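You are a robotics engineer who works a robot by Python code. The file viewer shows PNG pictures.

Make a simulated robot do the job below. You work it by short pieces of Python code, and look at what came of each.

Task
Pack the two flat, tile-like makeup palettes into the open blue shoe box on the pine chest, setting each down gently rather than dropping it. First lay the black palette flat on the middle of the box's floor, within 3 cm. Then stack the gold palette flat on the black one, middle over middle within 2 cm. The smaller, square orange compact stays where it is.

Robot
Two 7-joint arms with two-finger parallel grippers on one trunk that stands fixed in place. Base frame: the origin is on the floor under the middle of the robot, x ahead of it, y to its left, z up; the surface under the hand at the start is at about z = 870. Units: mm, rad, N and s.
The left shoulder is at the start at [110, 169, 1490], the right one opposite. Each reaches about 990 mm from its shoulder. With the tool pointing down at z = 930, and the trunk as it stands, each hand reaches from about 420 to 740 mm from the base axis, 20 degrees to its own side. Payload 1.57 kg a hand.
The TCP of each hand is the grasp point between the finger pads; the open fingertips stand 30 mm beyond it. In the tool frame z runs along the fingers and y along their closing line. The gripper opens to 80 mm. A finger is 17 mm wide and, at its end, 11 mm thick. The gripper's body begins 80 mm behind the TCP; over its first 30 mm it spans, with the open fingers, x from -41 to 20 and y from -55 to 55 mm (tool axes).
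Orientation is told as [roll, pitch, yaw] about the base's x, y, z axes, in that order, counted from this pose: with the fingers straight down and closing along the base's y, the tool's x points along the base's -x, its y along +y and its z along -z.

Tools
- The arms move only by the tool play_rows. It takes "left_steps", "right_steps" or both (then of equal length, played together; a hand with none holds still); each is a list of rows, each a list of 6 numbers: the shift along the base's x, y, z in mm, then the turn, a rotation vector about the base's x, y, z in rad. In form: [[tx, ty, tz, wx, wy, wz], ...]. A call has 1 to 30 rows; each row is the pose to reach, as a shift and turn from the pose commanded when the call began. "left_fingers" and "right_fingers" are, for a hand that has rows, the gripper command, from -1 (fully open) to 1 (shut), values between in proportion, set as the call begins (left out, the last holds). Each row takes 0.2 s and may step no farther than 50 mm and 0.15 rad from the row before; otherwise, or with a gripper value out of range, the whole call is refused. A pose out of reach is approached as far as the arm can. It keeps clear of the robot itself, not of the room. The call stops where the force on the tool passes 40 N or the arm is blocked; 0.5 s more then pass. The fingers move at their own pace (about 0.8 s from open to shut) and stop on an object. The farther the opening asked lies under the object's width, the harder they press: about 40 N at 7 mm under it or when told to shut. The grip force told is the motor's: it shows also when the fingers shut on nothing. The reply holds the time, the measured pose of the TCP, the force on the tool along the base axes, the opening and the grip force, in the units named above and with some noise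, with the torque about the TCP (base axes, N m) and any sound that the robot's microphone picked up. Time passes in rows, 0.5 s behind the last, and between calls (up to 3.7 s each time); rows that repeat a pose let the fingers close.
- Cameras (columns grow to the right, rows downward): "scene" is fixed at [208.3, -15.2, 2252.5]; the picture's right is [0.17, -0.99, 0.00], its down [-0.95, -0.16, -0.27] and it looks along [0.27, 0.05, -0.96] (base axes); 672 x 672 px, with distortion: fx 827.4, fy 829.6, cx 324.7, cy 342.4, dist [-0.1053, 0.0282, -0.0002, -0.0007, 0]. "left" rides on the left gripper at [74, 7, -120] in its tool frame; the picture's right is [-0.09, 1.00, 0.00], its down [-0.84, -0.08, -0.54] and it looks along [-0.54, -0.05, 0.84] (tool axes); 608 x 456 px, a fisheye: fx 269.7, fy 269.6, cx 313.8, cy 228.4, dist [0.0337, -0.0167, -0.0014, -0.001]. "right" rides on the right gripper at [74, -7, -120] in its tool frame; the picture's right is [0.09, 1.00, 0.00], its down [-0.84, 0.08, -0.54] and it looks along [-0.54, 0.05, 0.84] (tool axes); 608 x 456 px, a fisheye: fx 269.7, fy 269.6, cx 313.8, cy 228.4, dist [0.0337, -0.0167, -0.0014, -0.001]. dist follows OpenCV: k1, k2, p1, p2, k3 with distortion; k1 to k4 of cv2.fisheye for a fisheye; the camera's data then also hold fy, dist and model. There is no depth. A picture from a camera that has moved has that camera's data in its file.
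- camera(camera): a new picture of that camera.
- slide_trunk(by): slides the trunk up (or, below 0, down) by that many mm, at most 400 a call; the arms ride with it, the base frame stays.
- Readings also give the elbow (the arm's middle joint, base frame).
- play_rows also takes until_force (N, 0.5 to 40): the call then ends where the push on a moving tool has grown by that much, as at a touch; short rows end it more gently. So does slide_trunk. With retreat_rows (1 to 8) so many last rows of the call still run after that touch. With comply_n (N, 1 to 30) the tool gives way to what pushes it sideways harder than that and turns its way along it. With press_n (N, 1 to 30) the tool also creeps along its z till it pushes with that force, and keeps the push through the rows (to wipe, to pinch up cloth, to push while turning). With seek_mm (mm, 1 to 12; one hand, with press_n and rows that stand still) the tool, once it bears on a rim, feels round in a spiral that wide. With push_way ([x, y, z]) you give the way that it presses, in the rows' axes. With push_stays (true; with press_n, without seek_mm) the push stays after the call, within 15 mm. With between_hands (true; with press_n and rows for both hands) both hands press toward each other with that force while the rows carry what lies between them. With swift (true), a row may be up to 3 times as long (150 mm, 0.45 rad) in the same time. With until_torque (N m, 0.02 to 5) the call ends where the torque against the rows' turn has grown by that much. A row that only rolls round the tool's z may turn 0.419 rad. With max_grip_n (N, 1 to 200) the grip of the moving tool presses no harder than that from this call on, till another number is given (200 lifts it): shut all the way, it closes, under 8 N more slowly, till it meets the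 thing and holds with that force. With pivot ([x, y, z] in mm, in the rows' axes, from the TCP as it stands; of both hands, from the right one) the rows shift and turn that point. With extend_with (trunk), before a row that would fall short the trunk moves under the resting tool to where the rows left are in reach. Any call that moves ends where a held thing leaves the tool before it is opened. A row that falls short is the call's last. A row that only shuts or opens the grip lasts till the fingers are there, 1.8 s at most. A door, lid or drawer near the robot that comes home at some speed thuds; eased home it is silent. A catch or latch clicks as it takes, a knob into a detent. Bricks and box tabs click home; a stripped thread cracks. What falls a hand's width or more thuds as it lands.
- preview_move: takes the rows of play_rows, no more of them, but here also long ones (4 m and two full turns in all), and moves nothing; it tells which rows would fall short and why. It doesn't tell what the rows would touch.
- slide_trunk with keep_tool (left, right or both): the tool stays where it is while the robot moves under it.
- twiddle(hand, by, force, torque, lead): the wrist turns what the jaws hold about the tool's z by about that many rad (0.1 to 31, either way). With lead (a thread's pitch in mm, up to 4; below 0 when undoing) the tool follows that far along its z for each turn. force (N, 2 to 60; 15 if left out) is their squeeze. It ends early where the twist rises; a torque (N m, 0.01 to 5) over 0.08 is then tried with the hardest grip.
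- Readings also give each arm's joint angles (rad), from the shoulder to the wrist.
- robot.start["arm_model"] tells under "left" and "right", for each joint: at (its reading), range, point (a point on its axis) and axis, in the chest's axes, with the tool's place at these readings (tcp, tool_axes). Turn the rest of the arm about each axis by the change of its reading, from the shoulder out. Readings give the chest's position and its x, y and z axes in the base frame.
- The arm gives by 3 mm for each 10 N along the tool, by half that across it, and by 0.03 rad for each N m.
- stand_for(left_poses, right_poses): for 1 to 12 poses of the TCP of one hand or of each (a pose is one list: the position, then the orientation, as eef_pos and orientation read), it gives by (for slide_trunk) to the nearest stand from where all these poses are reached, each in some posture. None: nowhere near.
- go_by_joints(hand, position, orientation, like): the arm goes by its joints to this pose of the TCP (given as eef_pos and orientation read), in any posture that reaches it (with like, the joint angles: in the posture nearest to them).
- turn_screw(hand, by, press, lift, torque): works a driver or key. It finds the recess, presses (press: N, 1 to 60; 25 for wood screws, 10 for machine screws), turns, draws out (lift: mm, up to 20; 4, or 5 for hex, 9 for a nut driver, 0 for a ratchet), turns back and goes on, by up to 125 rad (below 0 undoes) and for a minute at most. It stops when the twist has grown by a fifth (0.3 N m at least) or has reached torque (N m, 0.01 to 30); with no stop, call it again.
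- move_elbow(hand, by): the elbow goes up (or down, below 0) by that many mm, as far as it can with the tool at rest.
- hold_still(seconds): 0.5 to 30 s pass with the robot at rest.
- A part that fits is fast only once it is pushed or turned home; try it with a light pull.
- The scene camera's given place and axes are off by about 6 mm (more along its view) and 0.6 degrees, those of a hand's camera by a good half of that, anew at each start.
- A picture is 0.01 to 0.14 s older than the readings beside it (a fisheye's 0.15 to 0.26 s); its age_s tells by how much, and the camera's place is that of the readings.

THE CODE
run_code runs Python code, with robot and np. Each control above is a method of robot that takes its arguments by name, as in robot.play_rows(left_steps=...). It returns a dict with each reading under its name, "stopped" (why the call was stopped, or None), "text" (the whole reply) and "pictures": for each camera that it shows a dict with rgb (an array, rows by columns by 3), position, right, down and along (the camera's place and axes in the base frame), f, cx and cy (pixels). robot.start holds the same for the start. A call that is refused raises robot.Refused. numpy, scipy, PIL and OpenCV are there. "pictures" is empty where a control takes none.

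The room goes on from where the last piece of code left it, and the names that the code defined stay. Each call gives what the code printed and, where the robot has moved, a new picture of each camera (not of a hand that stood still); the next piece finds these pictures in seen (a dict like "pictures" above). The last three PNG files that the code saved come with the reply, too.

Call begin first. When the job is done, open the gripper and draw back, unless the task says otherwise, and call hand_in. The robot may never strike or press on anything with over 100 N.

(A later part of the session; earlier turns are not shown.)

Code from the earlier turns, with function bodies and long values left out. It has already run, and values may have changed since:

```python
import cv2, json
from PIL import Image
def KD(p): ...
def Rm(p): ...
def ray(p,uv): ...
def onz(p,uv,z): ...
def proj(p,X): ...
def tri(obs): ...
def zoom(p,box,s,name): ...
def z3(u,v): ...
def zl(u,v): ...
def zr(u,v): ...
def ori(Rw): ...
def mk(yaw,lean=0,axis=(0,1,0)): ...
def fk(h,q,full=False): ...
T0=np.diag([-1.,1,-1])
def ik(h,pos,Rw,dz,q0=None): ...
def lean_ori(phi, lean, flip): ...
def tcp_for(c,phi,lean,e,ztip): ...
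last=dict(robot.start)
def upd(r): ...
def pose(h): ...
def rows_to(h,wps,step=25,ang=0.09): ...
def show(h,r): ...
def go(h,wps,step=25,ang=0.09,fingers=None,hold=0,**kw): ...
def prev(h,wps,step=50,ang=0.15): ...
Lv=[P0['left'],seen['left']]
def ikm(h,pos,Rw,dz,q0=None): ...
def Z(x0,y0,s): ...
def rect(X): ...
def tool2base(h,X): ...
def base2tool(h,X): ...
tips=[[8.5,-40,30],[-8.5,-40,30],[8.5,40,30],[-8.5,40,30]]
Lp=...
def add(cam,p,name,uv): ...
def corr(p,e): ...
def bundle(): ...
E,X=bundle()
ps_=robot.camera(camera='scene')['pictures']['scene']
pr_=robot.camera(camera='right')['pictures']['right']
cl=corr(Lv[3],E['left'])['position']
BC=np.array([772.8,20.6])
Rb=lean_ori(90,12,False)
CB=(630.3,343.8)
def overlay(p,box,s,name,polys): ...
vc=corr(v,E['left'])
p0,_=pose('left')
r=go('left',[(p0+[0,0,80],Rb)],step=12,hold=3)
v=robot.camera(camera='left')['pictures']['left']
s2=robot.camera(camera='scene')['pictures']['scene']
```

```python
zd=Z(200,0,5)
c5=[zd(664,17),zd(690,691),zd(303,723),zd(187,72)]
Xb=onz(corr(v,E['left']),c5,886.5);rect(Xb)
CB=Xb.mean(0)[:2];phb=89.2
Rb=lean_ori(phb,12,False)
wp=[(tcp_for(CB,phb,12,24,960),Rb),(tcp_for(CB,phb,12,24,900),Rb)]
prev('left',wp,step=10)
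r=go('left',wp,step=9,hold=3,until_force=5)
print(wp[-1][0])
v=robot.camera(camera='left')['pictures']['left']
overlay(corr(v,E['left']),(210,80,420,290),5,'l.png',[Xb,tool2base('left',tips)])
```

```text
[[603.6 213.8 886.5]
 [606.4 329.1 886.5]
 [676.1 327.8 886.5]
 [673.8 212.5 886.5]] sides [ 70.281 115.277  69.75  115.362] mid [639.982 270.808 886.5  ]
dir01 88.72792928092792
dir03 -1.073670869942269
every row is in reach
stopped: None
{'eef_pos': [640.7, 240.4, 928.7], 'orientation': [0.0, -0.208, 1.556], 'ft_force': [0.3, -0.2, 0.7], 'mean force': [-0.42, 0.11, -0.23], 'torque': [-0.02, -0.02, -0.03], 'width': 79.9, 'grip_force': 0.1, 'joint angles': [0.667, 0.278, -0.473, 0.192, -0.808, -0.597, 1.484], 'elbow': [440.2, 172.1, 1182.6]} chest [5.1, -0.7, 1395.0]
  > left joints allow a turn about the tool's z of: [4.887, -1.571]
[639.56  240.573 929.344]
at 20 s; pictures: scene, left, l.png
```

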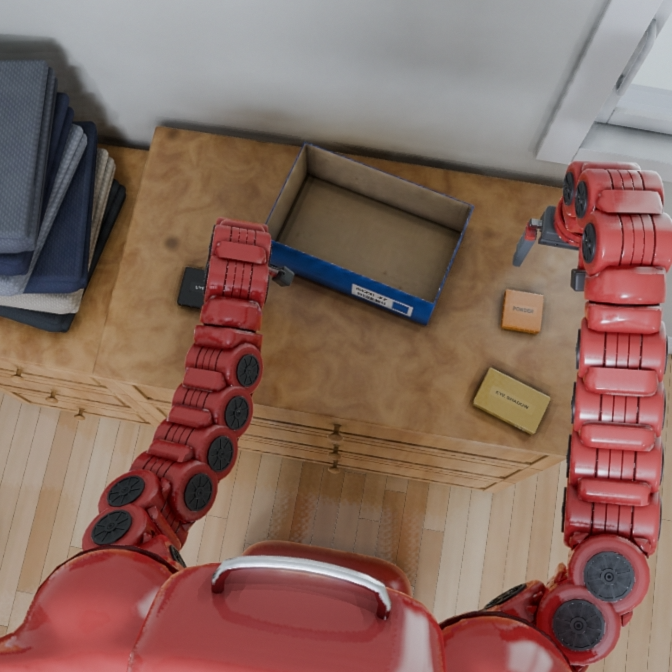

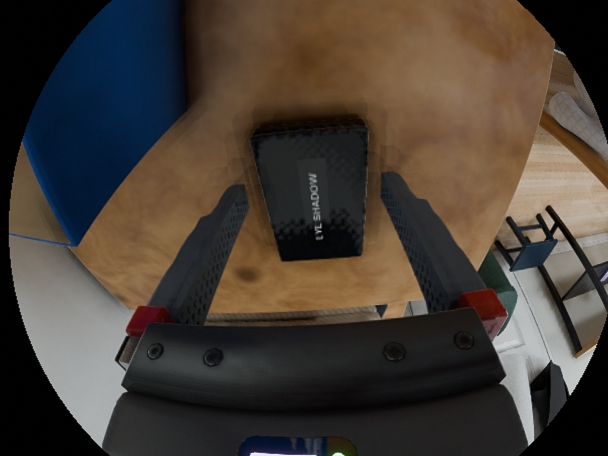

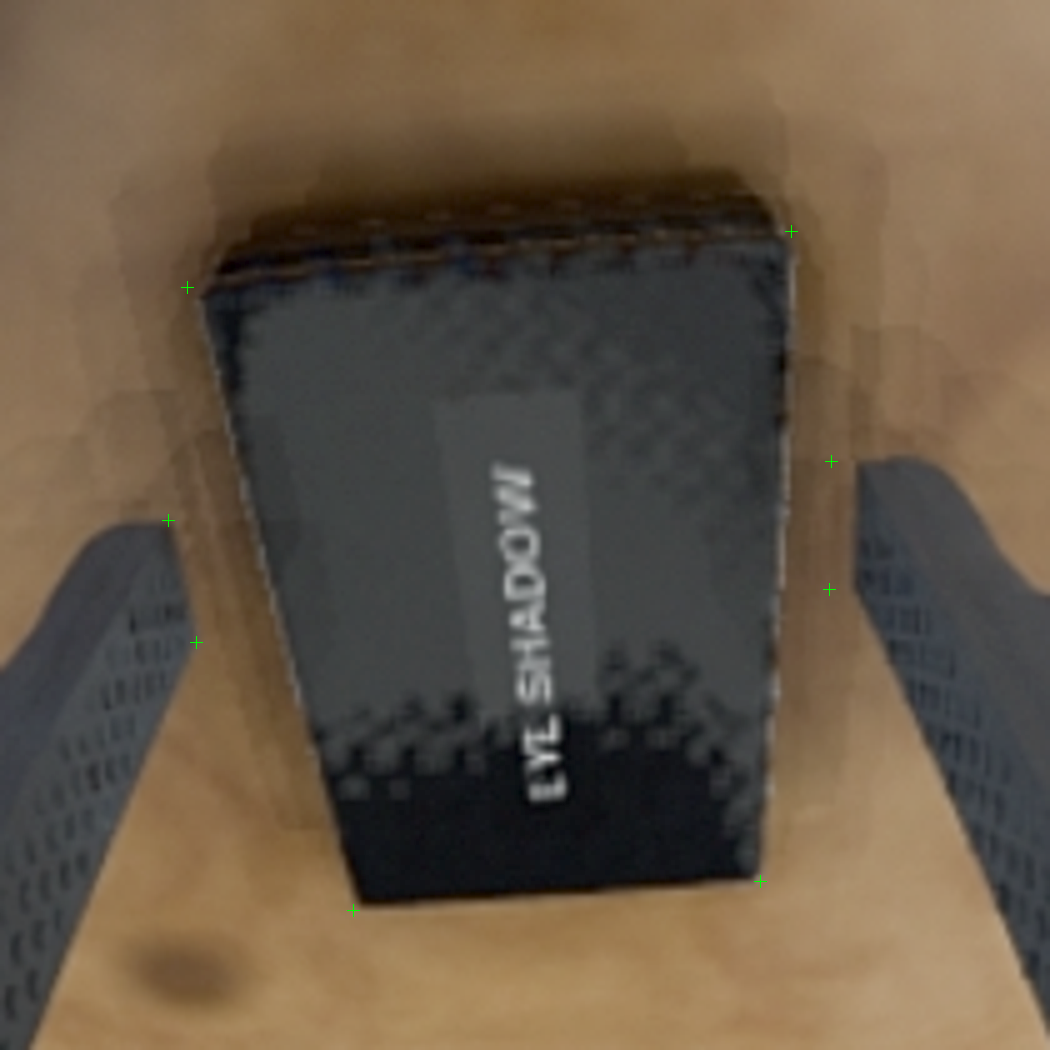

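```python
p0,R0=pose('left')
r=go('left',[(p0+[-0.3,0,-18],Rb)],step=4,until_force=3)
p0,R0=pose('left')
if r['stopped'] is None:
    r=go('left',[(p0+[0,0,-14],Rb)],step=1,until_force=3)
print(tool2base('left',tips))
```

```text
stopped: None
{'eef_pos': [641.1, 241.0, 912.3], 'orientation': [0.002, -0.208, 1.556], 'ft_force': [-0.4, 0.1, -1.1], 'torque': [0.03, 0.03, 0.01], 'width': 79.9, 'grip_force': 0.0, 'joint angles': [0.665, 0.279, -0.456, 0.176, -0.775, -0.576, 1.515], 'elbow': [444.7, 179.8, 1174.9]} chest [4.3, -0.5, 1398.6]
  > left joints allow a turn about the tool's z of: [4.887, -1.571]
stopped: stopped in row 14 (left hand): the force on the tool changed by as much as was asked; the commanded pose now lies on the row's line, as far along as the tool got
{'eef_pos': [641.5, 240.0, 901.2], 'orientation': [0.0, -0.207, 1.554], 'ft_force': [0.5, -0.1, 1.3], 'torque': [-0.04, 0.03, 0.03], 'width': 79.9, 'grip_force': 0.2, 'joint angles': [0.653, 0.281, -0.438, 0.166, -0.747, -0.564, 1.534], 'elbow': [443.9, 180.9, 1170.3]} chest [4.3, -0.8, 1398.6]
  > left joints allow a turn about the tool's z of: [4.887, -1.571]
  > stopped in row 14 (left hand): the force on the tool changed by as much as was asked; the commanded pose now lies on the row's line, as far along as the tool got
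[[681.458 237.176 870.093]
 [681.738 253.81  873.587]
 [601.469 238.519 870.093]
 [601.749 255.154 873.587]]
at 24 s; pictures: scene, left
```

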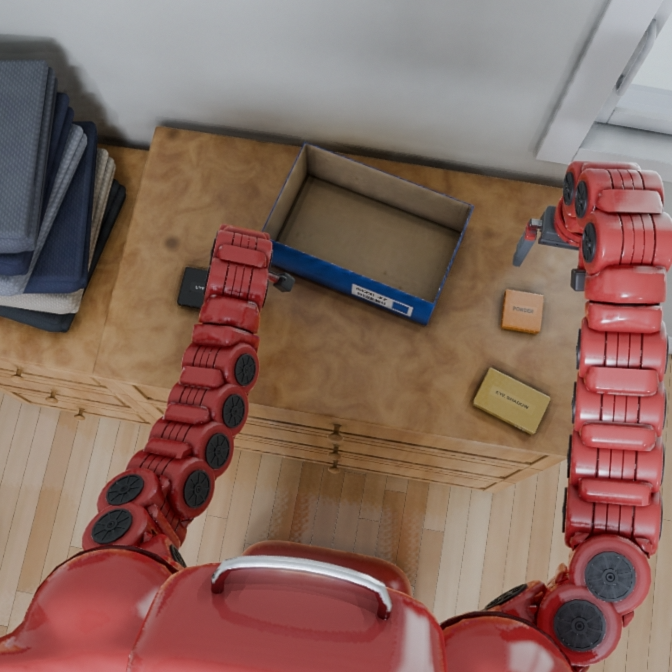

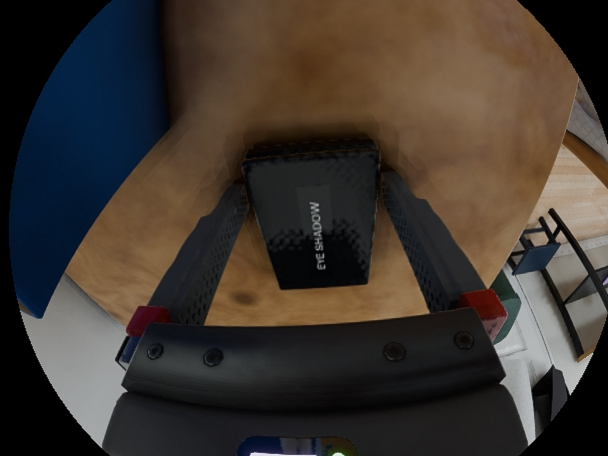

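```python
r=upd(robot.play_rows(left_steps=[[-0.5,0,2.2,0,0,0]]*3));show('left',r)
r=upd(robot.play_rows(left_steps=[[0,0,0,0,0,0]]*8,left_fingers=1,max_grip_n=28));show('left',r)
graspL=pose('left')
vg=robot.camera(camera='left')['pictures']['left']
zoom(vg,(210,100,420,310),5,'l.png')
```

```text
stopped: None
{'eef_pos': [639.6, 238.6, 903.3], 'orientation': [0.0, -0.207, 1.556], 'ft_force': [0.7, -1.1, 0.6], 'mean force': [-0.18, 0.21, 0.38], 'torque': [0.02, -0.03, -0.01], 'width': 79.9, 'grip_force': 0.0, 'joint angles': [0.654, 0.279, -0.442, 0.169, -0.757, -0.565, 1.527], 'elbow': [440.3, 176.4, 1169.2]} chest [4.3, -0.7, 1398.6]
  > left joints allow a turn about the tool's z of: [4.887, -1.571]
stopped: None
{'eef_pos': [639.8, 238.8, 903.4], 'orientation': [-0.004, -0.207, 1.558], 'ft_force': [-0.3, 1.5, 1.1], 'mean force': [0.03, 0.01, 0.31], 'torque': [-0.03, -0.05, 0.0], 'width': 69.3, 'grip_force': 26.3, 'joint angles': [0.653, 0.278, -0.442, 0.171, -0.763, -0.565, 1.527], 'elbow': [443.0, 179.0, 1171.3]} chest [4.2, -0.6, 1398.6]
  > left joints allow a turn about the tool's z of: [4.887, -1.571]
at 28 s; pictures: scene, left, l.png
```

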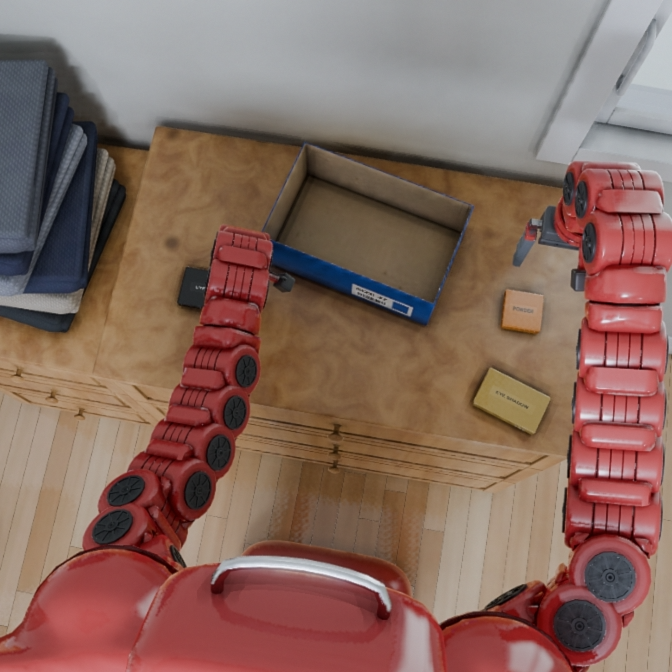

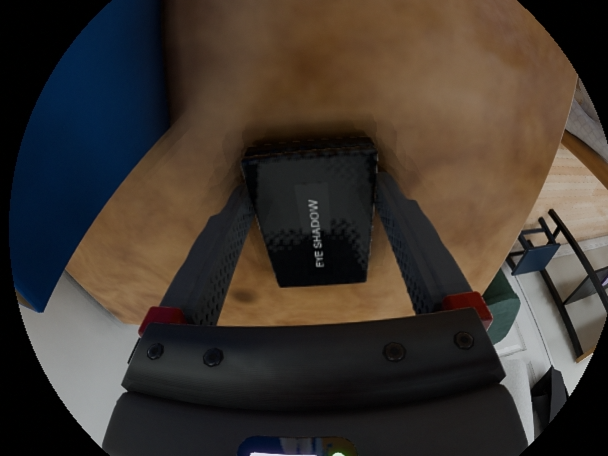

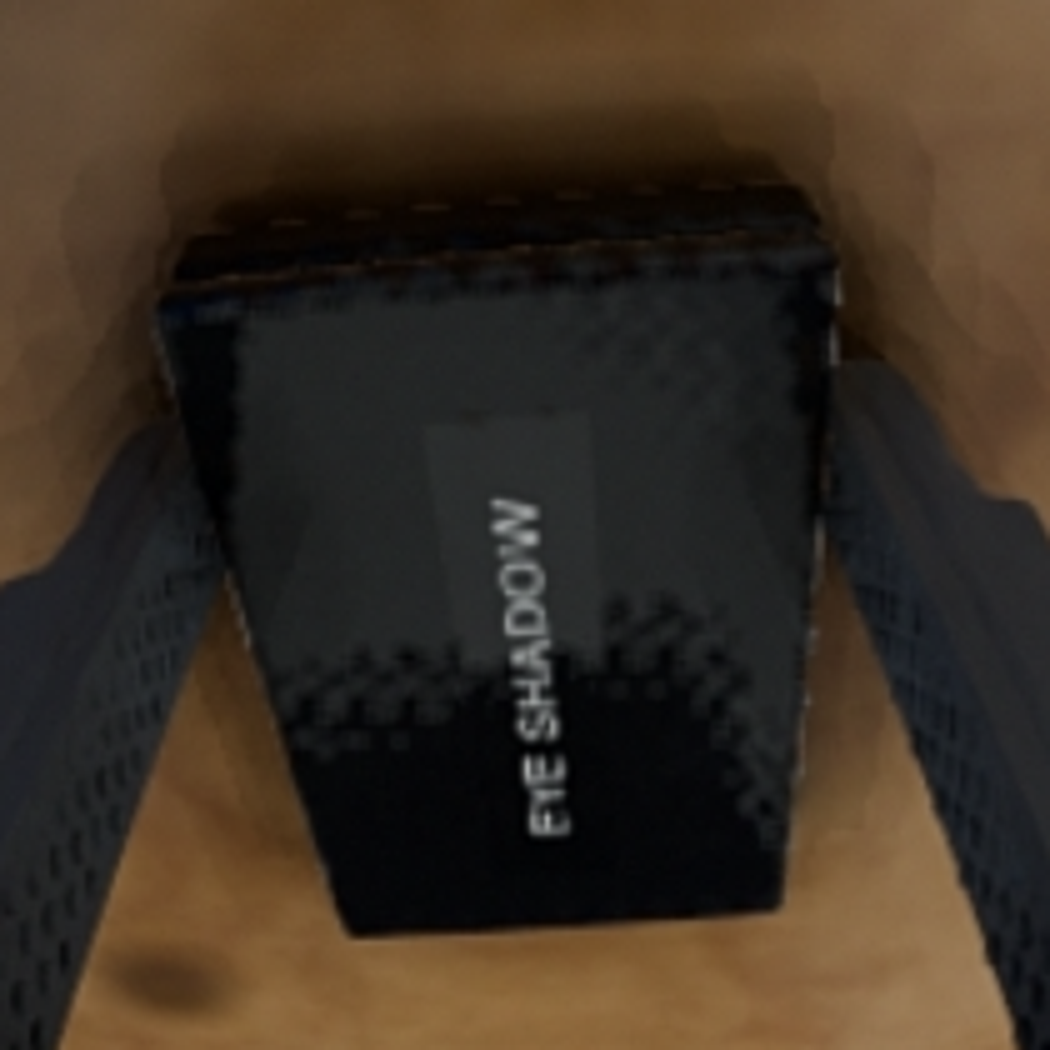

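```python
ze=Z(210,100,5)
cg=[ze(838,240),ze(782,910),ze(351,940),ze(157,296)]
Xg=onz(corr(vg,E['left']),cg,886.5);rect(Xg)
offL=base2tool('left',Xg.mean(0));cornL=base2tool('left',Xg);print(offL)
p0,R0=pose('left')
r=go('left',[(p0+[0,0,30],None)],step=5,hold=6)
v=robot.camera(camera='left')['pictures']['left']
overlay(corr(v,E['left']),(210,100,420,310),5,'l.png',[tool2base('left',cornL)])
```

```text
[[603.5 215.3 886.5]
 [605.8 331.4 886.5]
 [675.1 331.  886.5]
 [672.4 213.7 886.5]] sides [ 68.928 116.18   69.308 117.255] mid [639.174 272.854 886.5  ]
dir01 88.77632366322058
dir03 -0.8201348329131496
[-29.843   1.155  23.532]
stopped: None
{'eef_pos': [638.7, 239.9, 933.3], 'orientation': [-0.002, -0.207, 1.558], 'ft_force': [0.0, 0.0, -0.5], 'mean force': [0.0, -0.09, -0.82], 'torque': [0.02, -0.01, -0.01], 'width': 69.3, 'grip_force': 26.4, 'joint angles': [0.653, 0.274, -0.469, 0.201, -0.815, -0.6, 1.471], 'elbow': [439.0, 172.6, 1182.7]} chest [4.4, -0.6, 1398.6]
  > left joints allow a turn about the tool's z of: [4.887, -1.571]
at 30 s; pictures: scene, left, l.png
```

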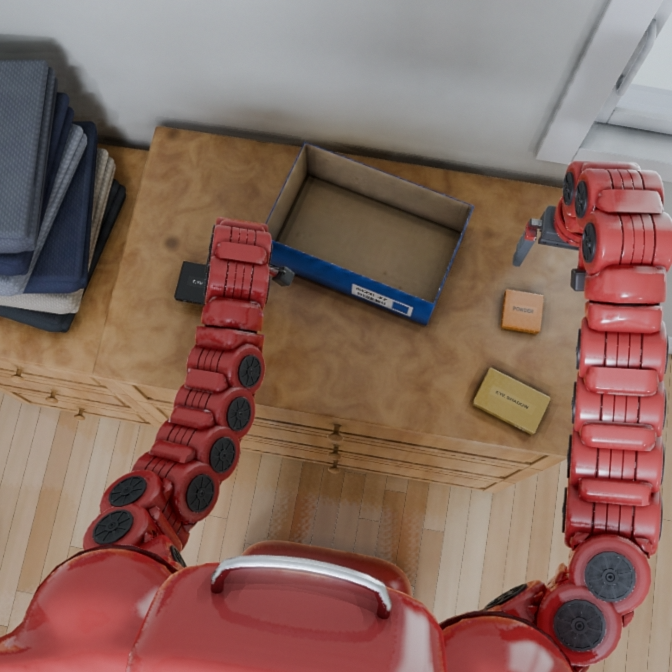

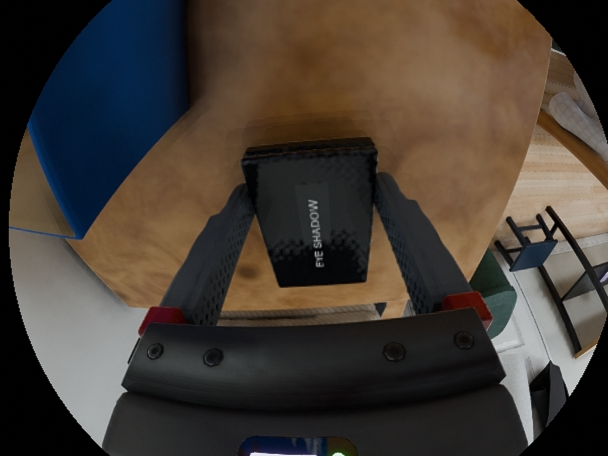

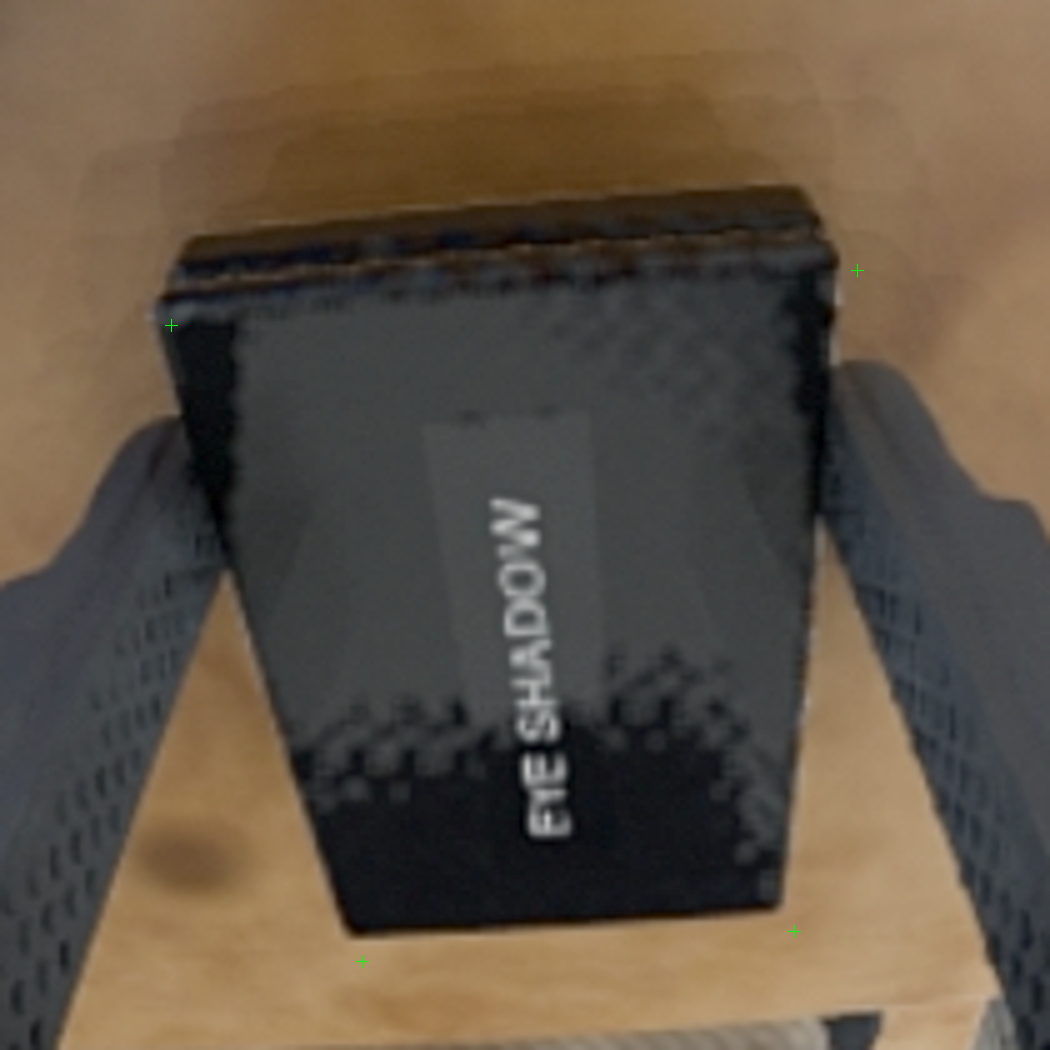

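```python
p0,R0=pose('left')
Rp=lean_ori(-13,11.9,False)
offL=np.array([-28.5,0.3,23.5])
def tcp_hold(c,Rw,off,z):
    o=Rw.as_matrix()@T0@off;return np.array([c[0]-o[0],c[1]-o[1],z])
print(tcp_hold(BC,Rp,offL,905))
wp=[(np.array([640,240,1045.]),Rb),(np.array([660,170,1045.]),lean_ori(38,11.9,False)),(np.array([680,80,1045.]),Rp)]
prev('left',wp,step=25,ang=0.1)
```

```text
[740.838  27.671 905.   ]
every row is in reach
at 30 s; pictures: scene
```

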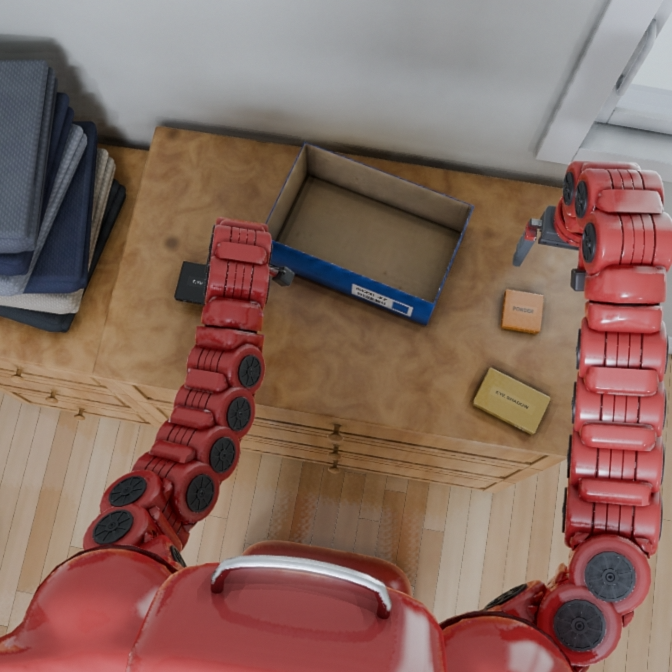

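```python
r=go('left',[(np.array([638,240,1050.]),Rb)],step=12,hold=2)
if r['stopped'] is None and last['left_eef_pos'][2]>1040:
    r=go('left',[(np.array([660,170,1050.]),lean_ori(38,11.9,False)),(np.array([680,80,1050.]),Rp)],step=15,ang=0.07,hold=2)
```

```text
stopped: None
{'eef_pos': [641.2, 239.5, 1051.1], 'orientation': [-0.006, -0.213, 1.558], 'ft_force': [-0.9, -0.6, -1.0], 'mean force': [-0.28, -0.42, -0.69], 'torque': [-0.02, 0.02, -0.03], 'width': 69.3, 'grip_force': 26.5, 'joint angles': [0.81, 0.328, -0.623, 0.206, -0.887, -0.688, 1.464], 'elbow': [442.4, 175.5, 1261.9]} chest [4.5, -0.6, 1398.5]
  > left joints allow a turn about the tool's z of: [4.538, -1.396]
stopped: None
{'eef_pos': [678.6, 80.8, 1048.6], 'orientation': [0.003, -0.205, -0.225], 'ft_force': [-0.2, 0.0, -1.0], 'mean force': [0.82, 0.2, -0.84], 'torque': [0.03, 0.01, 0.02], 'width': 69.3, 'grip_force': 26.4, 'joint angles': [0.499, 0.304, -0.559, 0.264, -0.693, -0.651, -0.147], 'elbow': [435.5, 105.6, 1241.7]} chest [5.6, -0.4, 1394.9]
  > left joints allow a turn about the tool's z of: [2.967, -3.142]
at 39 s; pictures: scene, left
```

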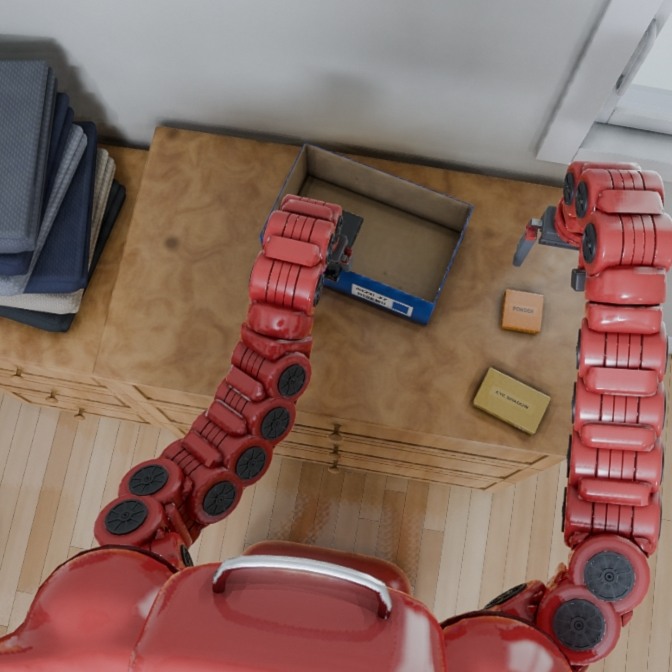

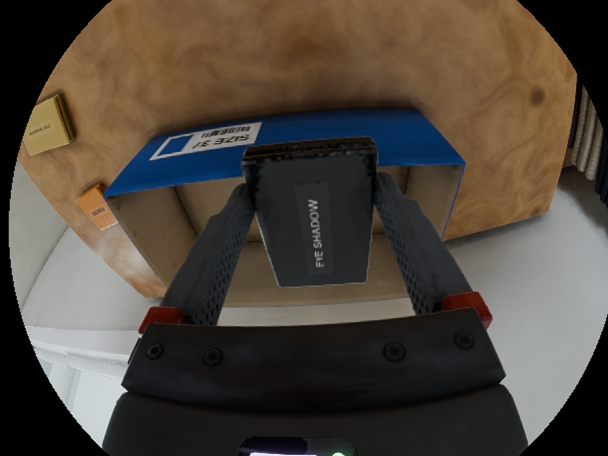

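```python
pt=tcp_hold(BC,Rp,offL,1045)
for dz in (0,60,120,170):
    print(dz);prev('left',[(pt+[-15,3,dz*0.5],Rp),(pt+[0,0,dz],Rp),(pt+[0,0,dz-140],Rp)],step=20)
```

```text
0
left hand would fall short: row 12 (row 12: the arm can't take that pose from this posture; short by 20.0 mm and 0.0 rad; the last pose is in reach with the trunk moved by -50.0 mm; with extend_with the robot looks for a place from which the rows are in reach)
60
every row is in reach
120
every row is in reach
170
every row is in reach
at 39 s; pictures: scene
```

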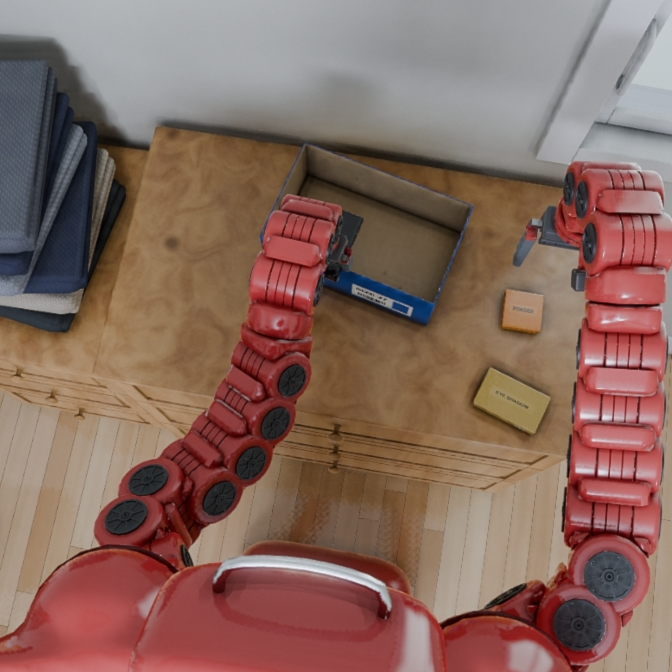

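```python
r=go('left',[(pt+[-15,3,65],Rp),(pt+[0,0,130],Rp)],step=12,hold=2)
if r['stopped'] is None and last['left_eef_pos'][2]>1168:
    r=upd(robot.slide_trunk(by=-130));show('left',r);print(last['right_eef_pos'])
v=robot.camera(camera='left')['pictures']['left'];vr=robot.camera(camera='right')['pictures']['right']
rimX=np.array([X[n] for n in('NR','NL','FL','FR')])
overlay(corr(v,E['left']),(0,0,608,456),2,'l.png',[rimX,tool2base('left',cornL)])
overlay(corr(vr,E['right']),(0,0,608,456),2,'r.png',[rimX,tool2base('left',cornL)])
```

```text
stopped: None
{'eef_pos': [740.4, 25.9, 1173.2], 'orientation': [0.003, -0.211, -0.226], 'ft_force': [-0.1, 0.0, -0.8], 'mean force': [0.03, 0.3, -0.58], 'torque': [0.02, 0.03, 0.02], 'width': 69.3, 'grip_force': 26.6, 'joint angles': [0.271, 0.546, -0.333, 0.099, 0.003, -0.604, 0.175], 'elbow': [507.4, 116.1, 1387.7]} chest [5.6, -0.2, 1409.0]
  > left joints allow a turn about the tool's z of: [3.142, -3.142]
stopped: None
{'eef_pos': [739.8, 28.0, 1045.3], 'orientation': [0.003, -0.212, -0.226], 'ft_force': [-0.6, -0.7, -0.9], 'torque': [0.02, 0.05, 0.04], 'width': 69.3, 'grip_force': 26.6, 'joint angles': [0.279, 0.548, -0.337, 0.096, 0.009, -0.6, 0.176], 'elbow': [505.4, 116.1, 1260.4]} chest [4.4, -0.1, 1277.9]
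[667.9, -246.6, 1066.4]
at 45 s; pictures: scene, right, left, l.png, r.png
```

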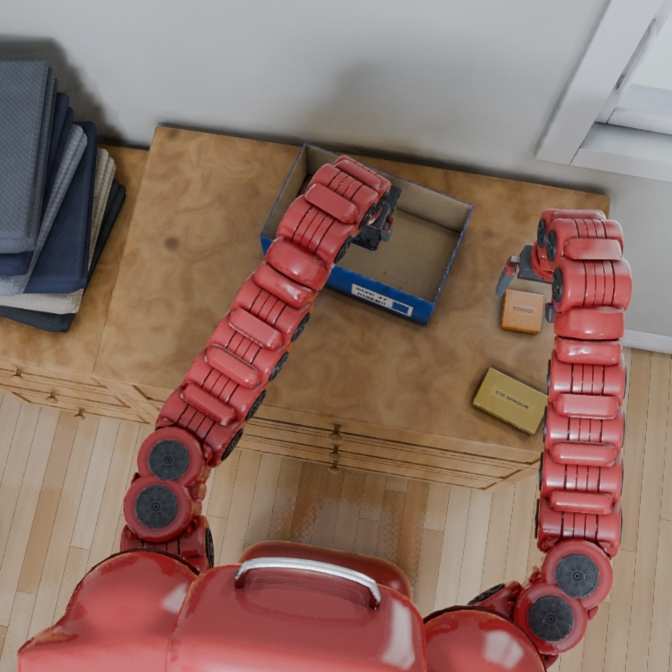

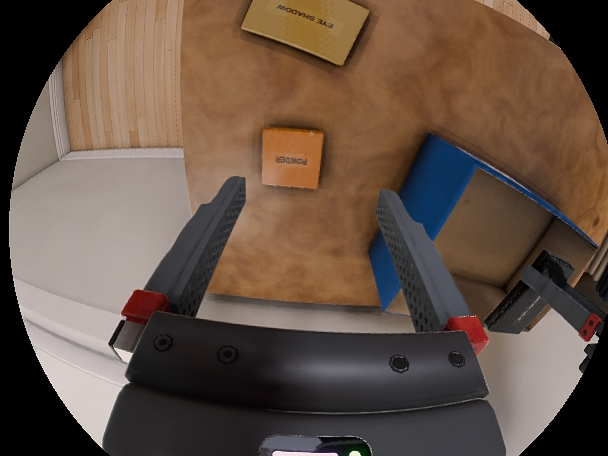

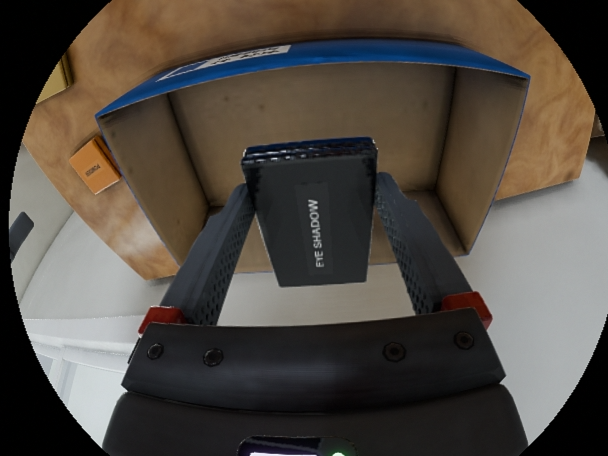

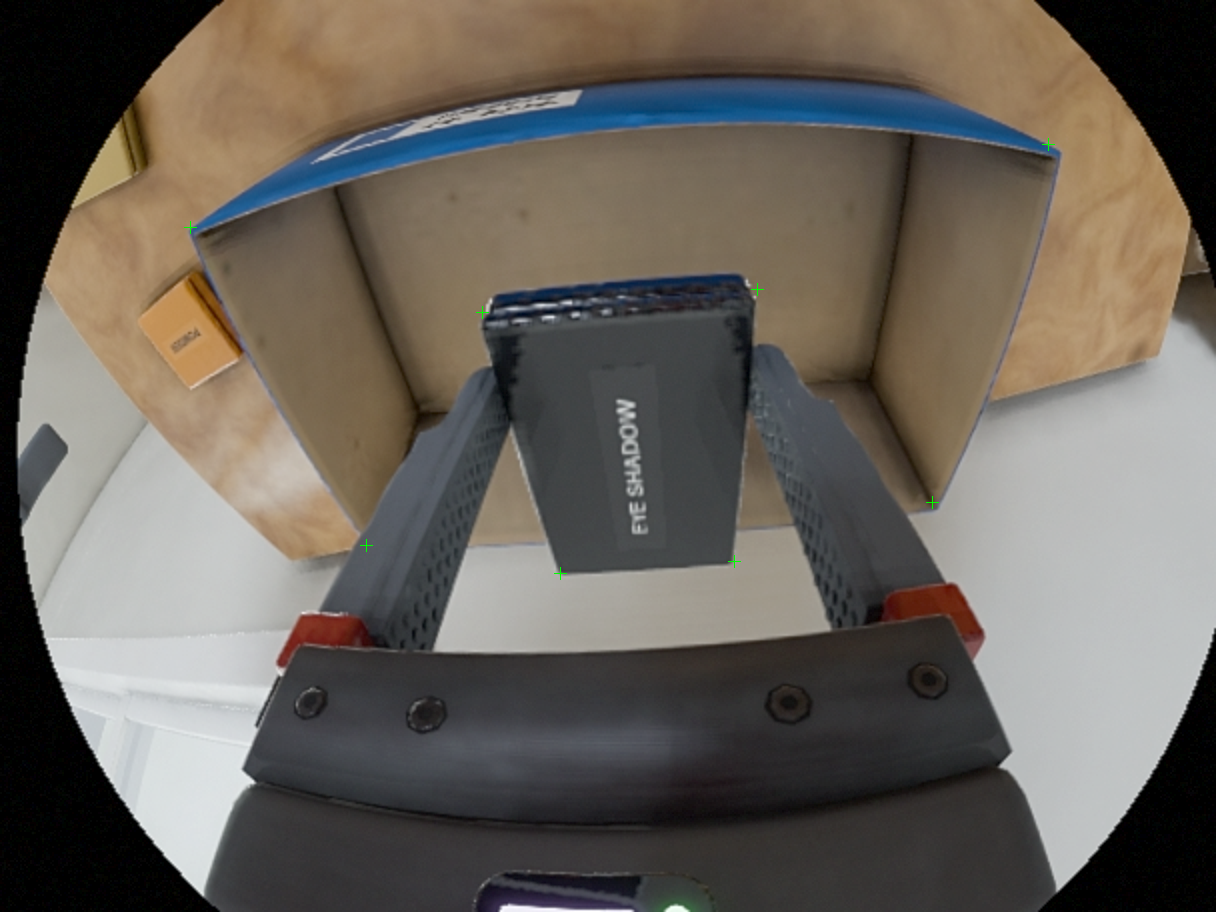

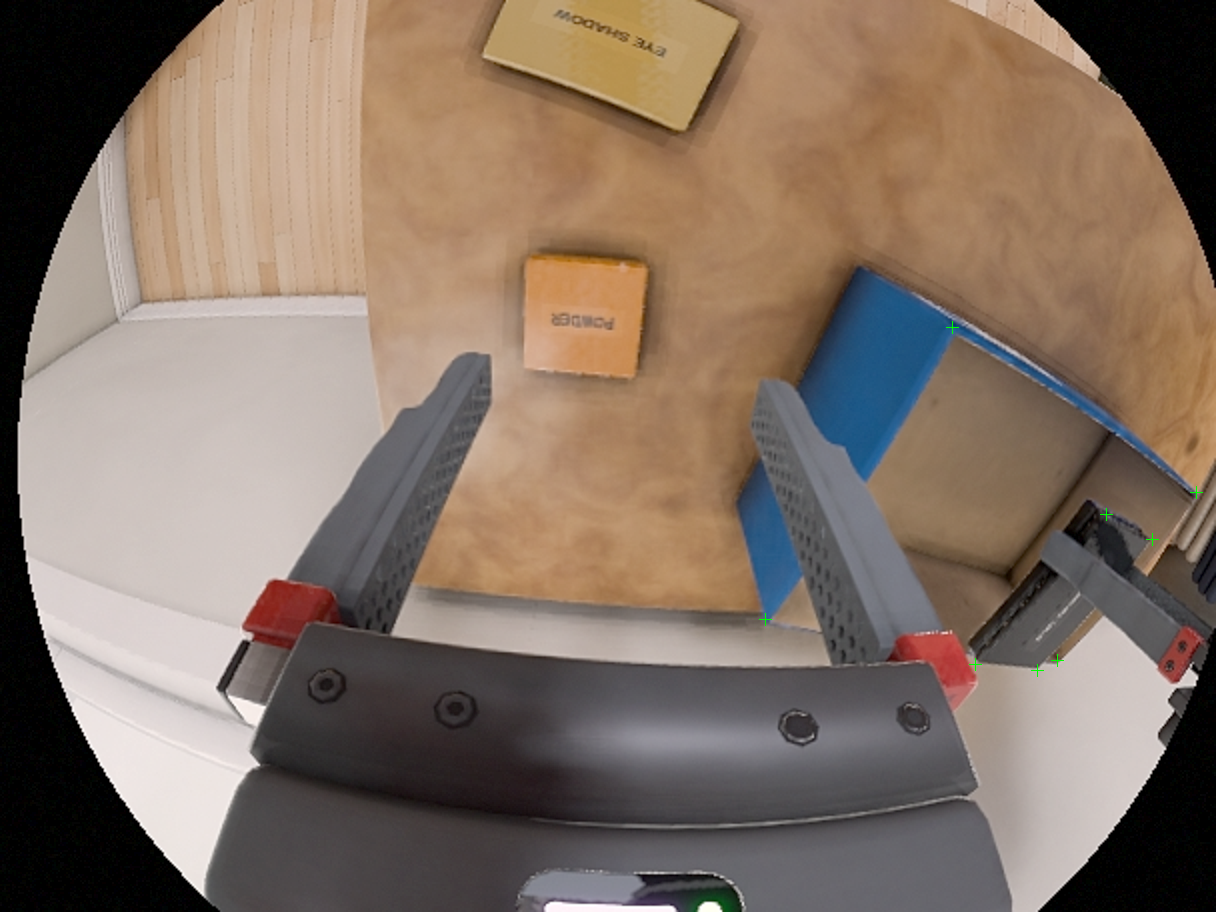

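```python
Rp=lean_ori(-13,11.8,False)
pt=tcp_hold(BC,Rp,offL,926)
prev('left',[(pt,Rp),(pt+[0,0,-26],Rp)],step=10)
r=go('left',[(pt+[0,0,110],Rp),(pt,Rp)],step=5,hold=2,until_force=4)
print(pt,tool2base('left',offL))
vr=robot.camera(camera='right')['pictures']['right']
zoom(vr,(400,130,608,360),5,'r.png')
```

```text
every row is in reach
stopped: None
{'eef_pos': [742.8, 26.0, 927.1], 'orientation': [-0.003, -0.203, -0.233], 'ft_force': [-0.3, 0.5, -1.1], 'mean force': [0.26, -0.05, -0.94], 'torque': [-0.02, 0.01, 0.02], 'width': 69.3, 'grip_force': 26.6, 'joint angles': [0.276, 0.501, -0.339, 0.04, -0.073, -0.49, 0.162], 'elbow': [509.7, 113.9, 1193.3]} chest [4.5, -0.1, 1277.9]
  > left joints allow a turn about the tool's z of: [3.142, -2.967]
[740.867  27.664 926.   ] [774.623  18.684 909.828]
at 50 s; pictures: scene, left, r.png
```

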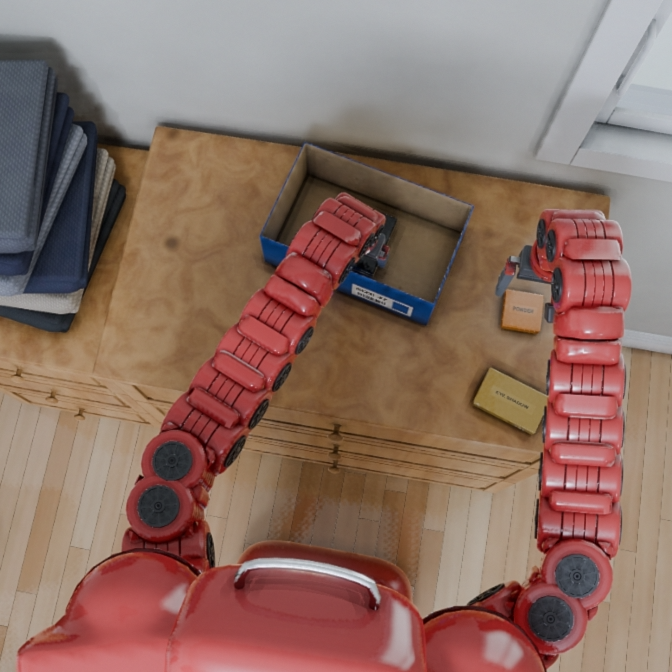

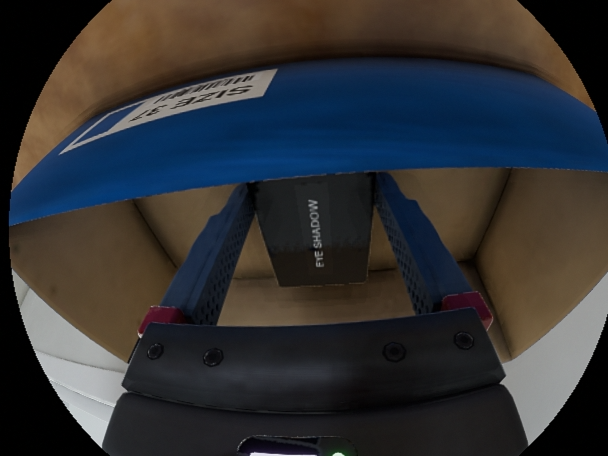

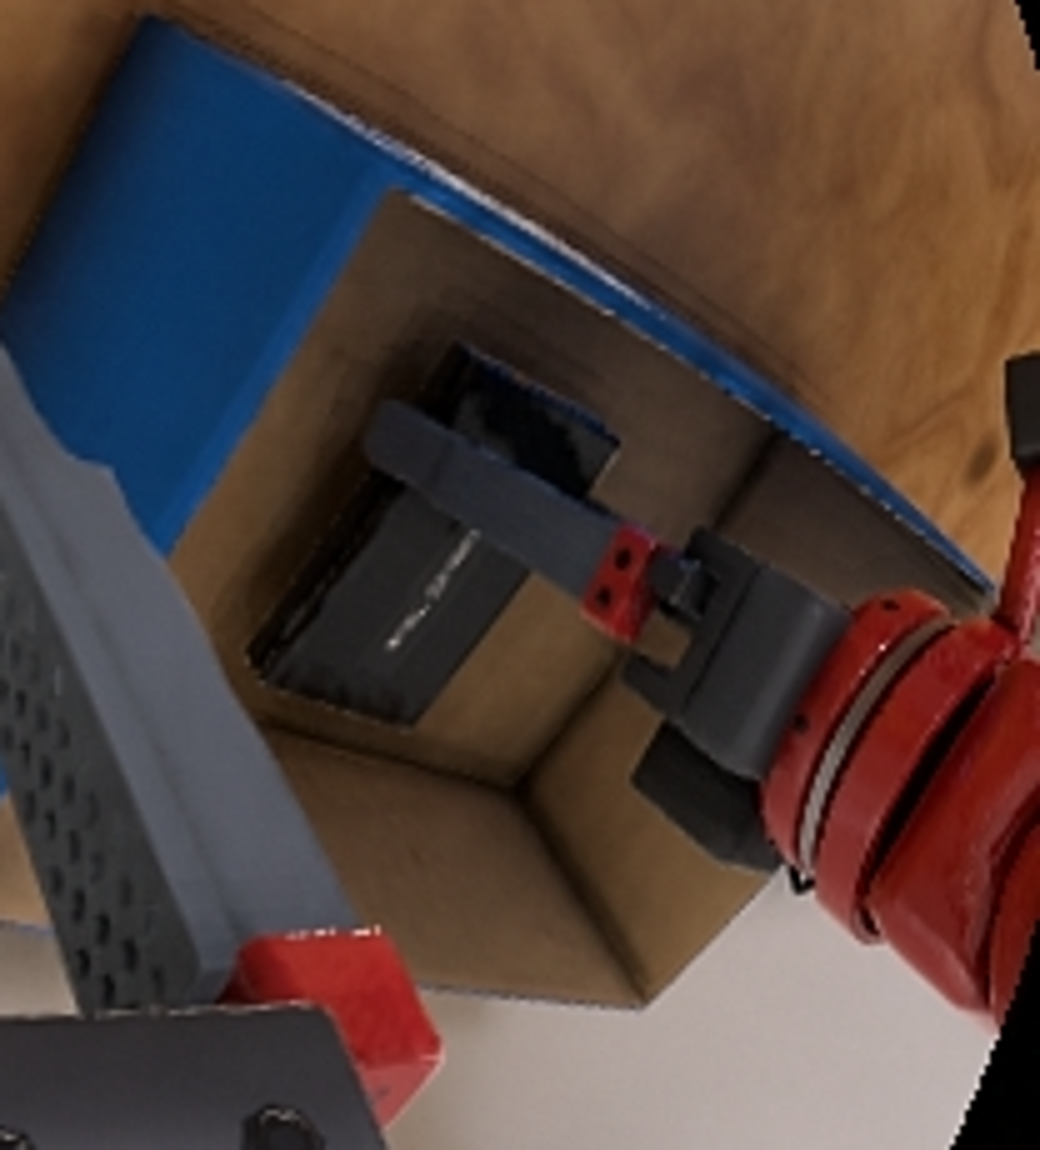

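```python
r=go('left',[(pt+[0,0,-12],Rp)],step=3,until_force=3)
if r['stopped'] is None:
    p0,R0=pose('left')
    r=upd(robot.play_rows(left_steps=[[0,0,-0.7*i,0,0,0] for i in range(1,23)],until_force=2.5));show('left',r)
r=upd(robot.hold_still(seconds=1));show('left',r)
print(tool2base('left',offL))
vr=robot.camera(camera='right')['pictures']['right']
zoom(vr,(400,130,608,360),5,'r.png')
```

```text
stopped: None
{'eef_pos': [739.2, 29.9, 912.9], 'orientation': [0.003, -0.206, -0.223], 'ft_force': [0.0, -0.2, -1.6], 'torque': [-0.01, 0.03, -0.02], 'width': 69.3, 'grip_force': 26.3, 'joint angles': [0.298, 0.494, -0.351, 0.035, -0.096, -0.478, 0.176], 'elbow': [506.3, 114.0, 1185.2]} chest [4.5, -0.1, 1277.9]
  > left joints allow a turn about the tool's z of: [3.142, -2.967]
stopped: stopped in row 11 (left hand): the force on the tool changed by as much as was asked; the commanded pose now lies on the row's line, as far along as the tool got
{'eef_pos': [740.4, 28.5, 906.6], 'orientation': [0.001, -0.208, -0.223], 'ft_force': [0.0, 1.0, -0.4], 'torque': [-0.02, -0.01, 0.02], 'width': 69.3, 'grip_force': 26.2, 'joint angles': [0.293, 0.492, -0.347, 0.031, -0.098, -0.473, 0.176], 'elbow': [507.1, 111.2, 1181.9]} chest [4.5, -0.1, 1277.8]
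  > left joints allow a turn about the tool's z of: [3.142, -2.967]
  > stopped in row 11 (left hand): the force on the tool changed by as much as was asked; the commanded pose now lies on the row's line, as far along as the tool got
stopped: None
{'eef_pos': [740.3, 28.3, 906.7], 'orientation': [0.003, -0.206, -0.225], 'ft_force': [-0.1, 0.5, 0.0], 'mean force': [0.15, 0.35, -0.94], 'torque': [-0.01, 0.0, -0.02], 'width': 69.3, 'grip_force': 26.8, 'joint angles': [0.29, 0.492, -0.347, 0.031, -0.096, -0.473, 0.175], 'elbow': [506.6, 113.3, 1182.6]} chest [4.4, -0.1, 1277.9]
[772.262  21.365 889.527]
at 56 s; pictures: scene, left, r.png
```

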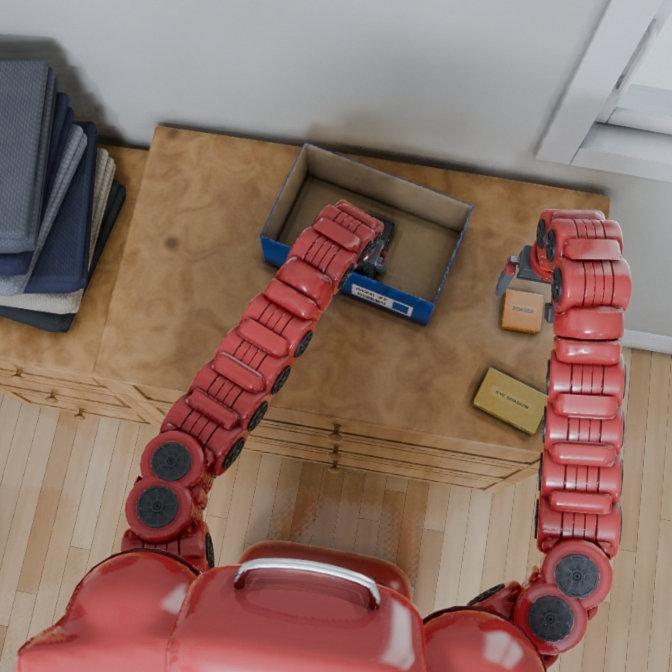

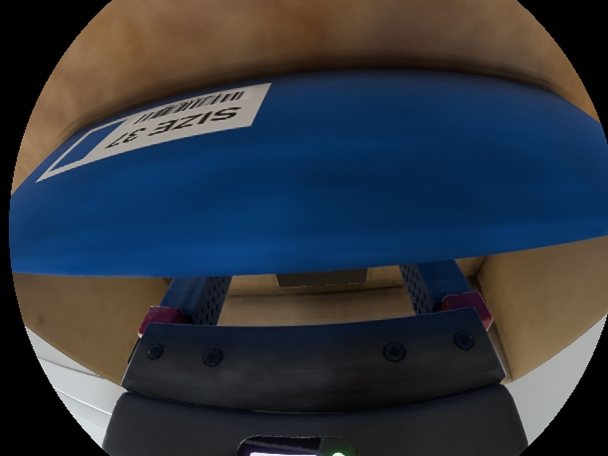

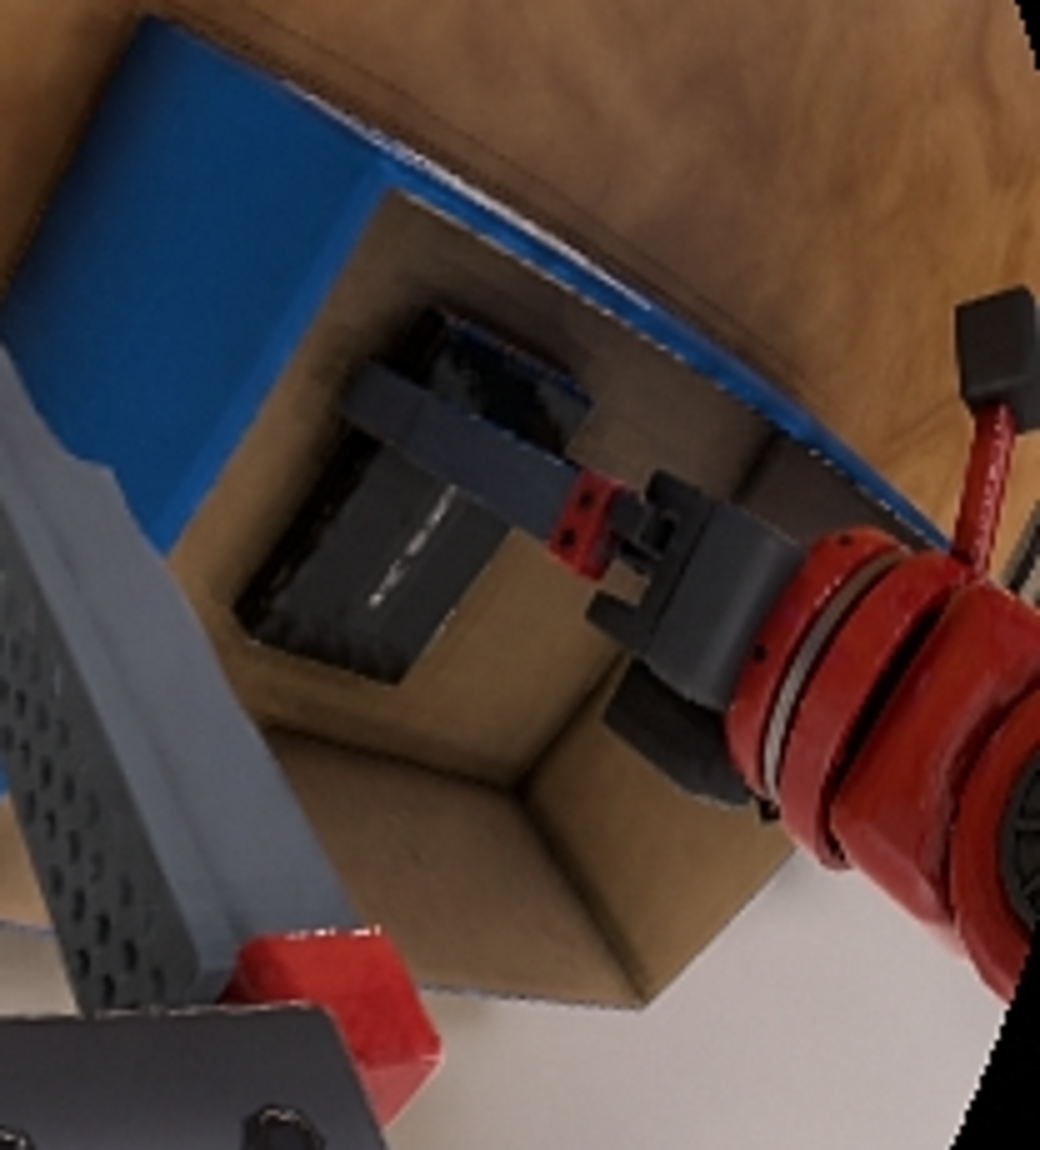

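```python
for i in range(4):
    r=upd(robot.play_rows(left_steps=[[0,0,-0.5,0,0,0]]*7));print(r['left_eef_pos'],r['left_mean force'],r['left_torque'])
    if r['left_mean force'][2]>0.2: break
```

```text
[740.9, 28.3, 906.4] [-0.06, -0.01, 0.2] [-0.03, -0.09, -0.04]
[740.9, 28.3, 906.4] [0.0, -0.1, 0.1] [-0.05, -0.04, -0.04]
[740.5, 28.7, 906.2] [0.42, -0.56, 2.73] [-0.12, -0.05, 0.0]
at 60 s; pictures: scene
```

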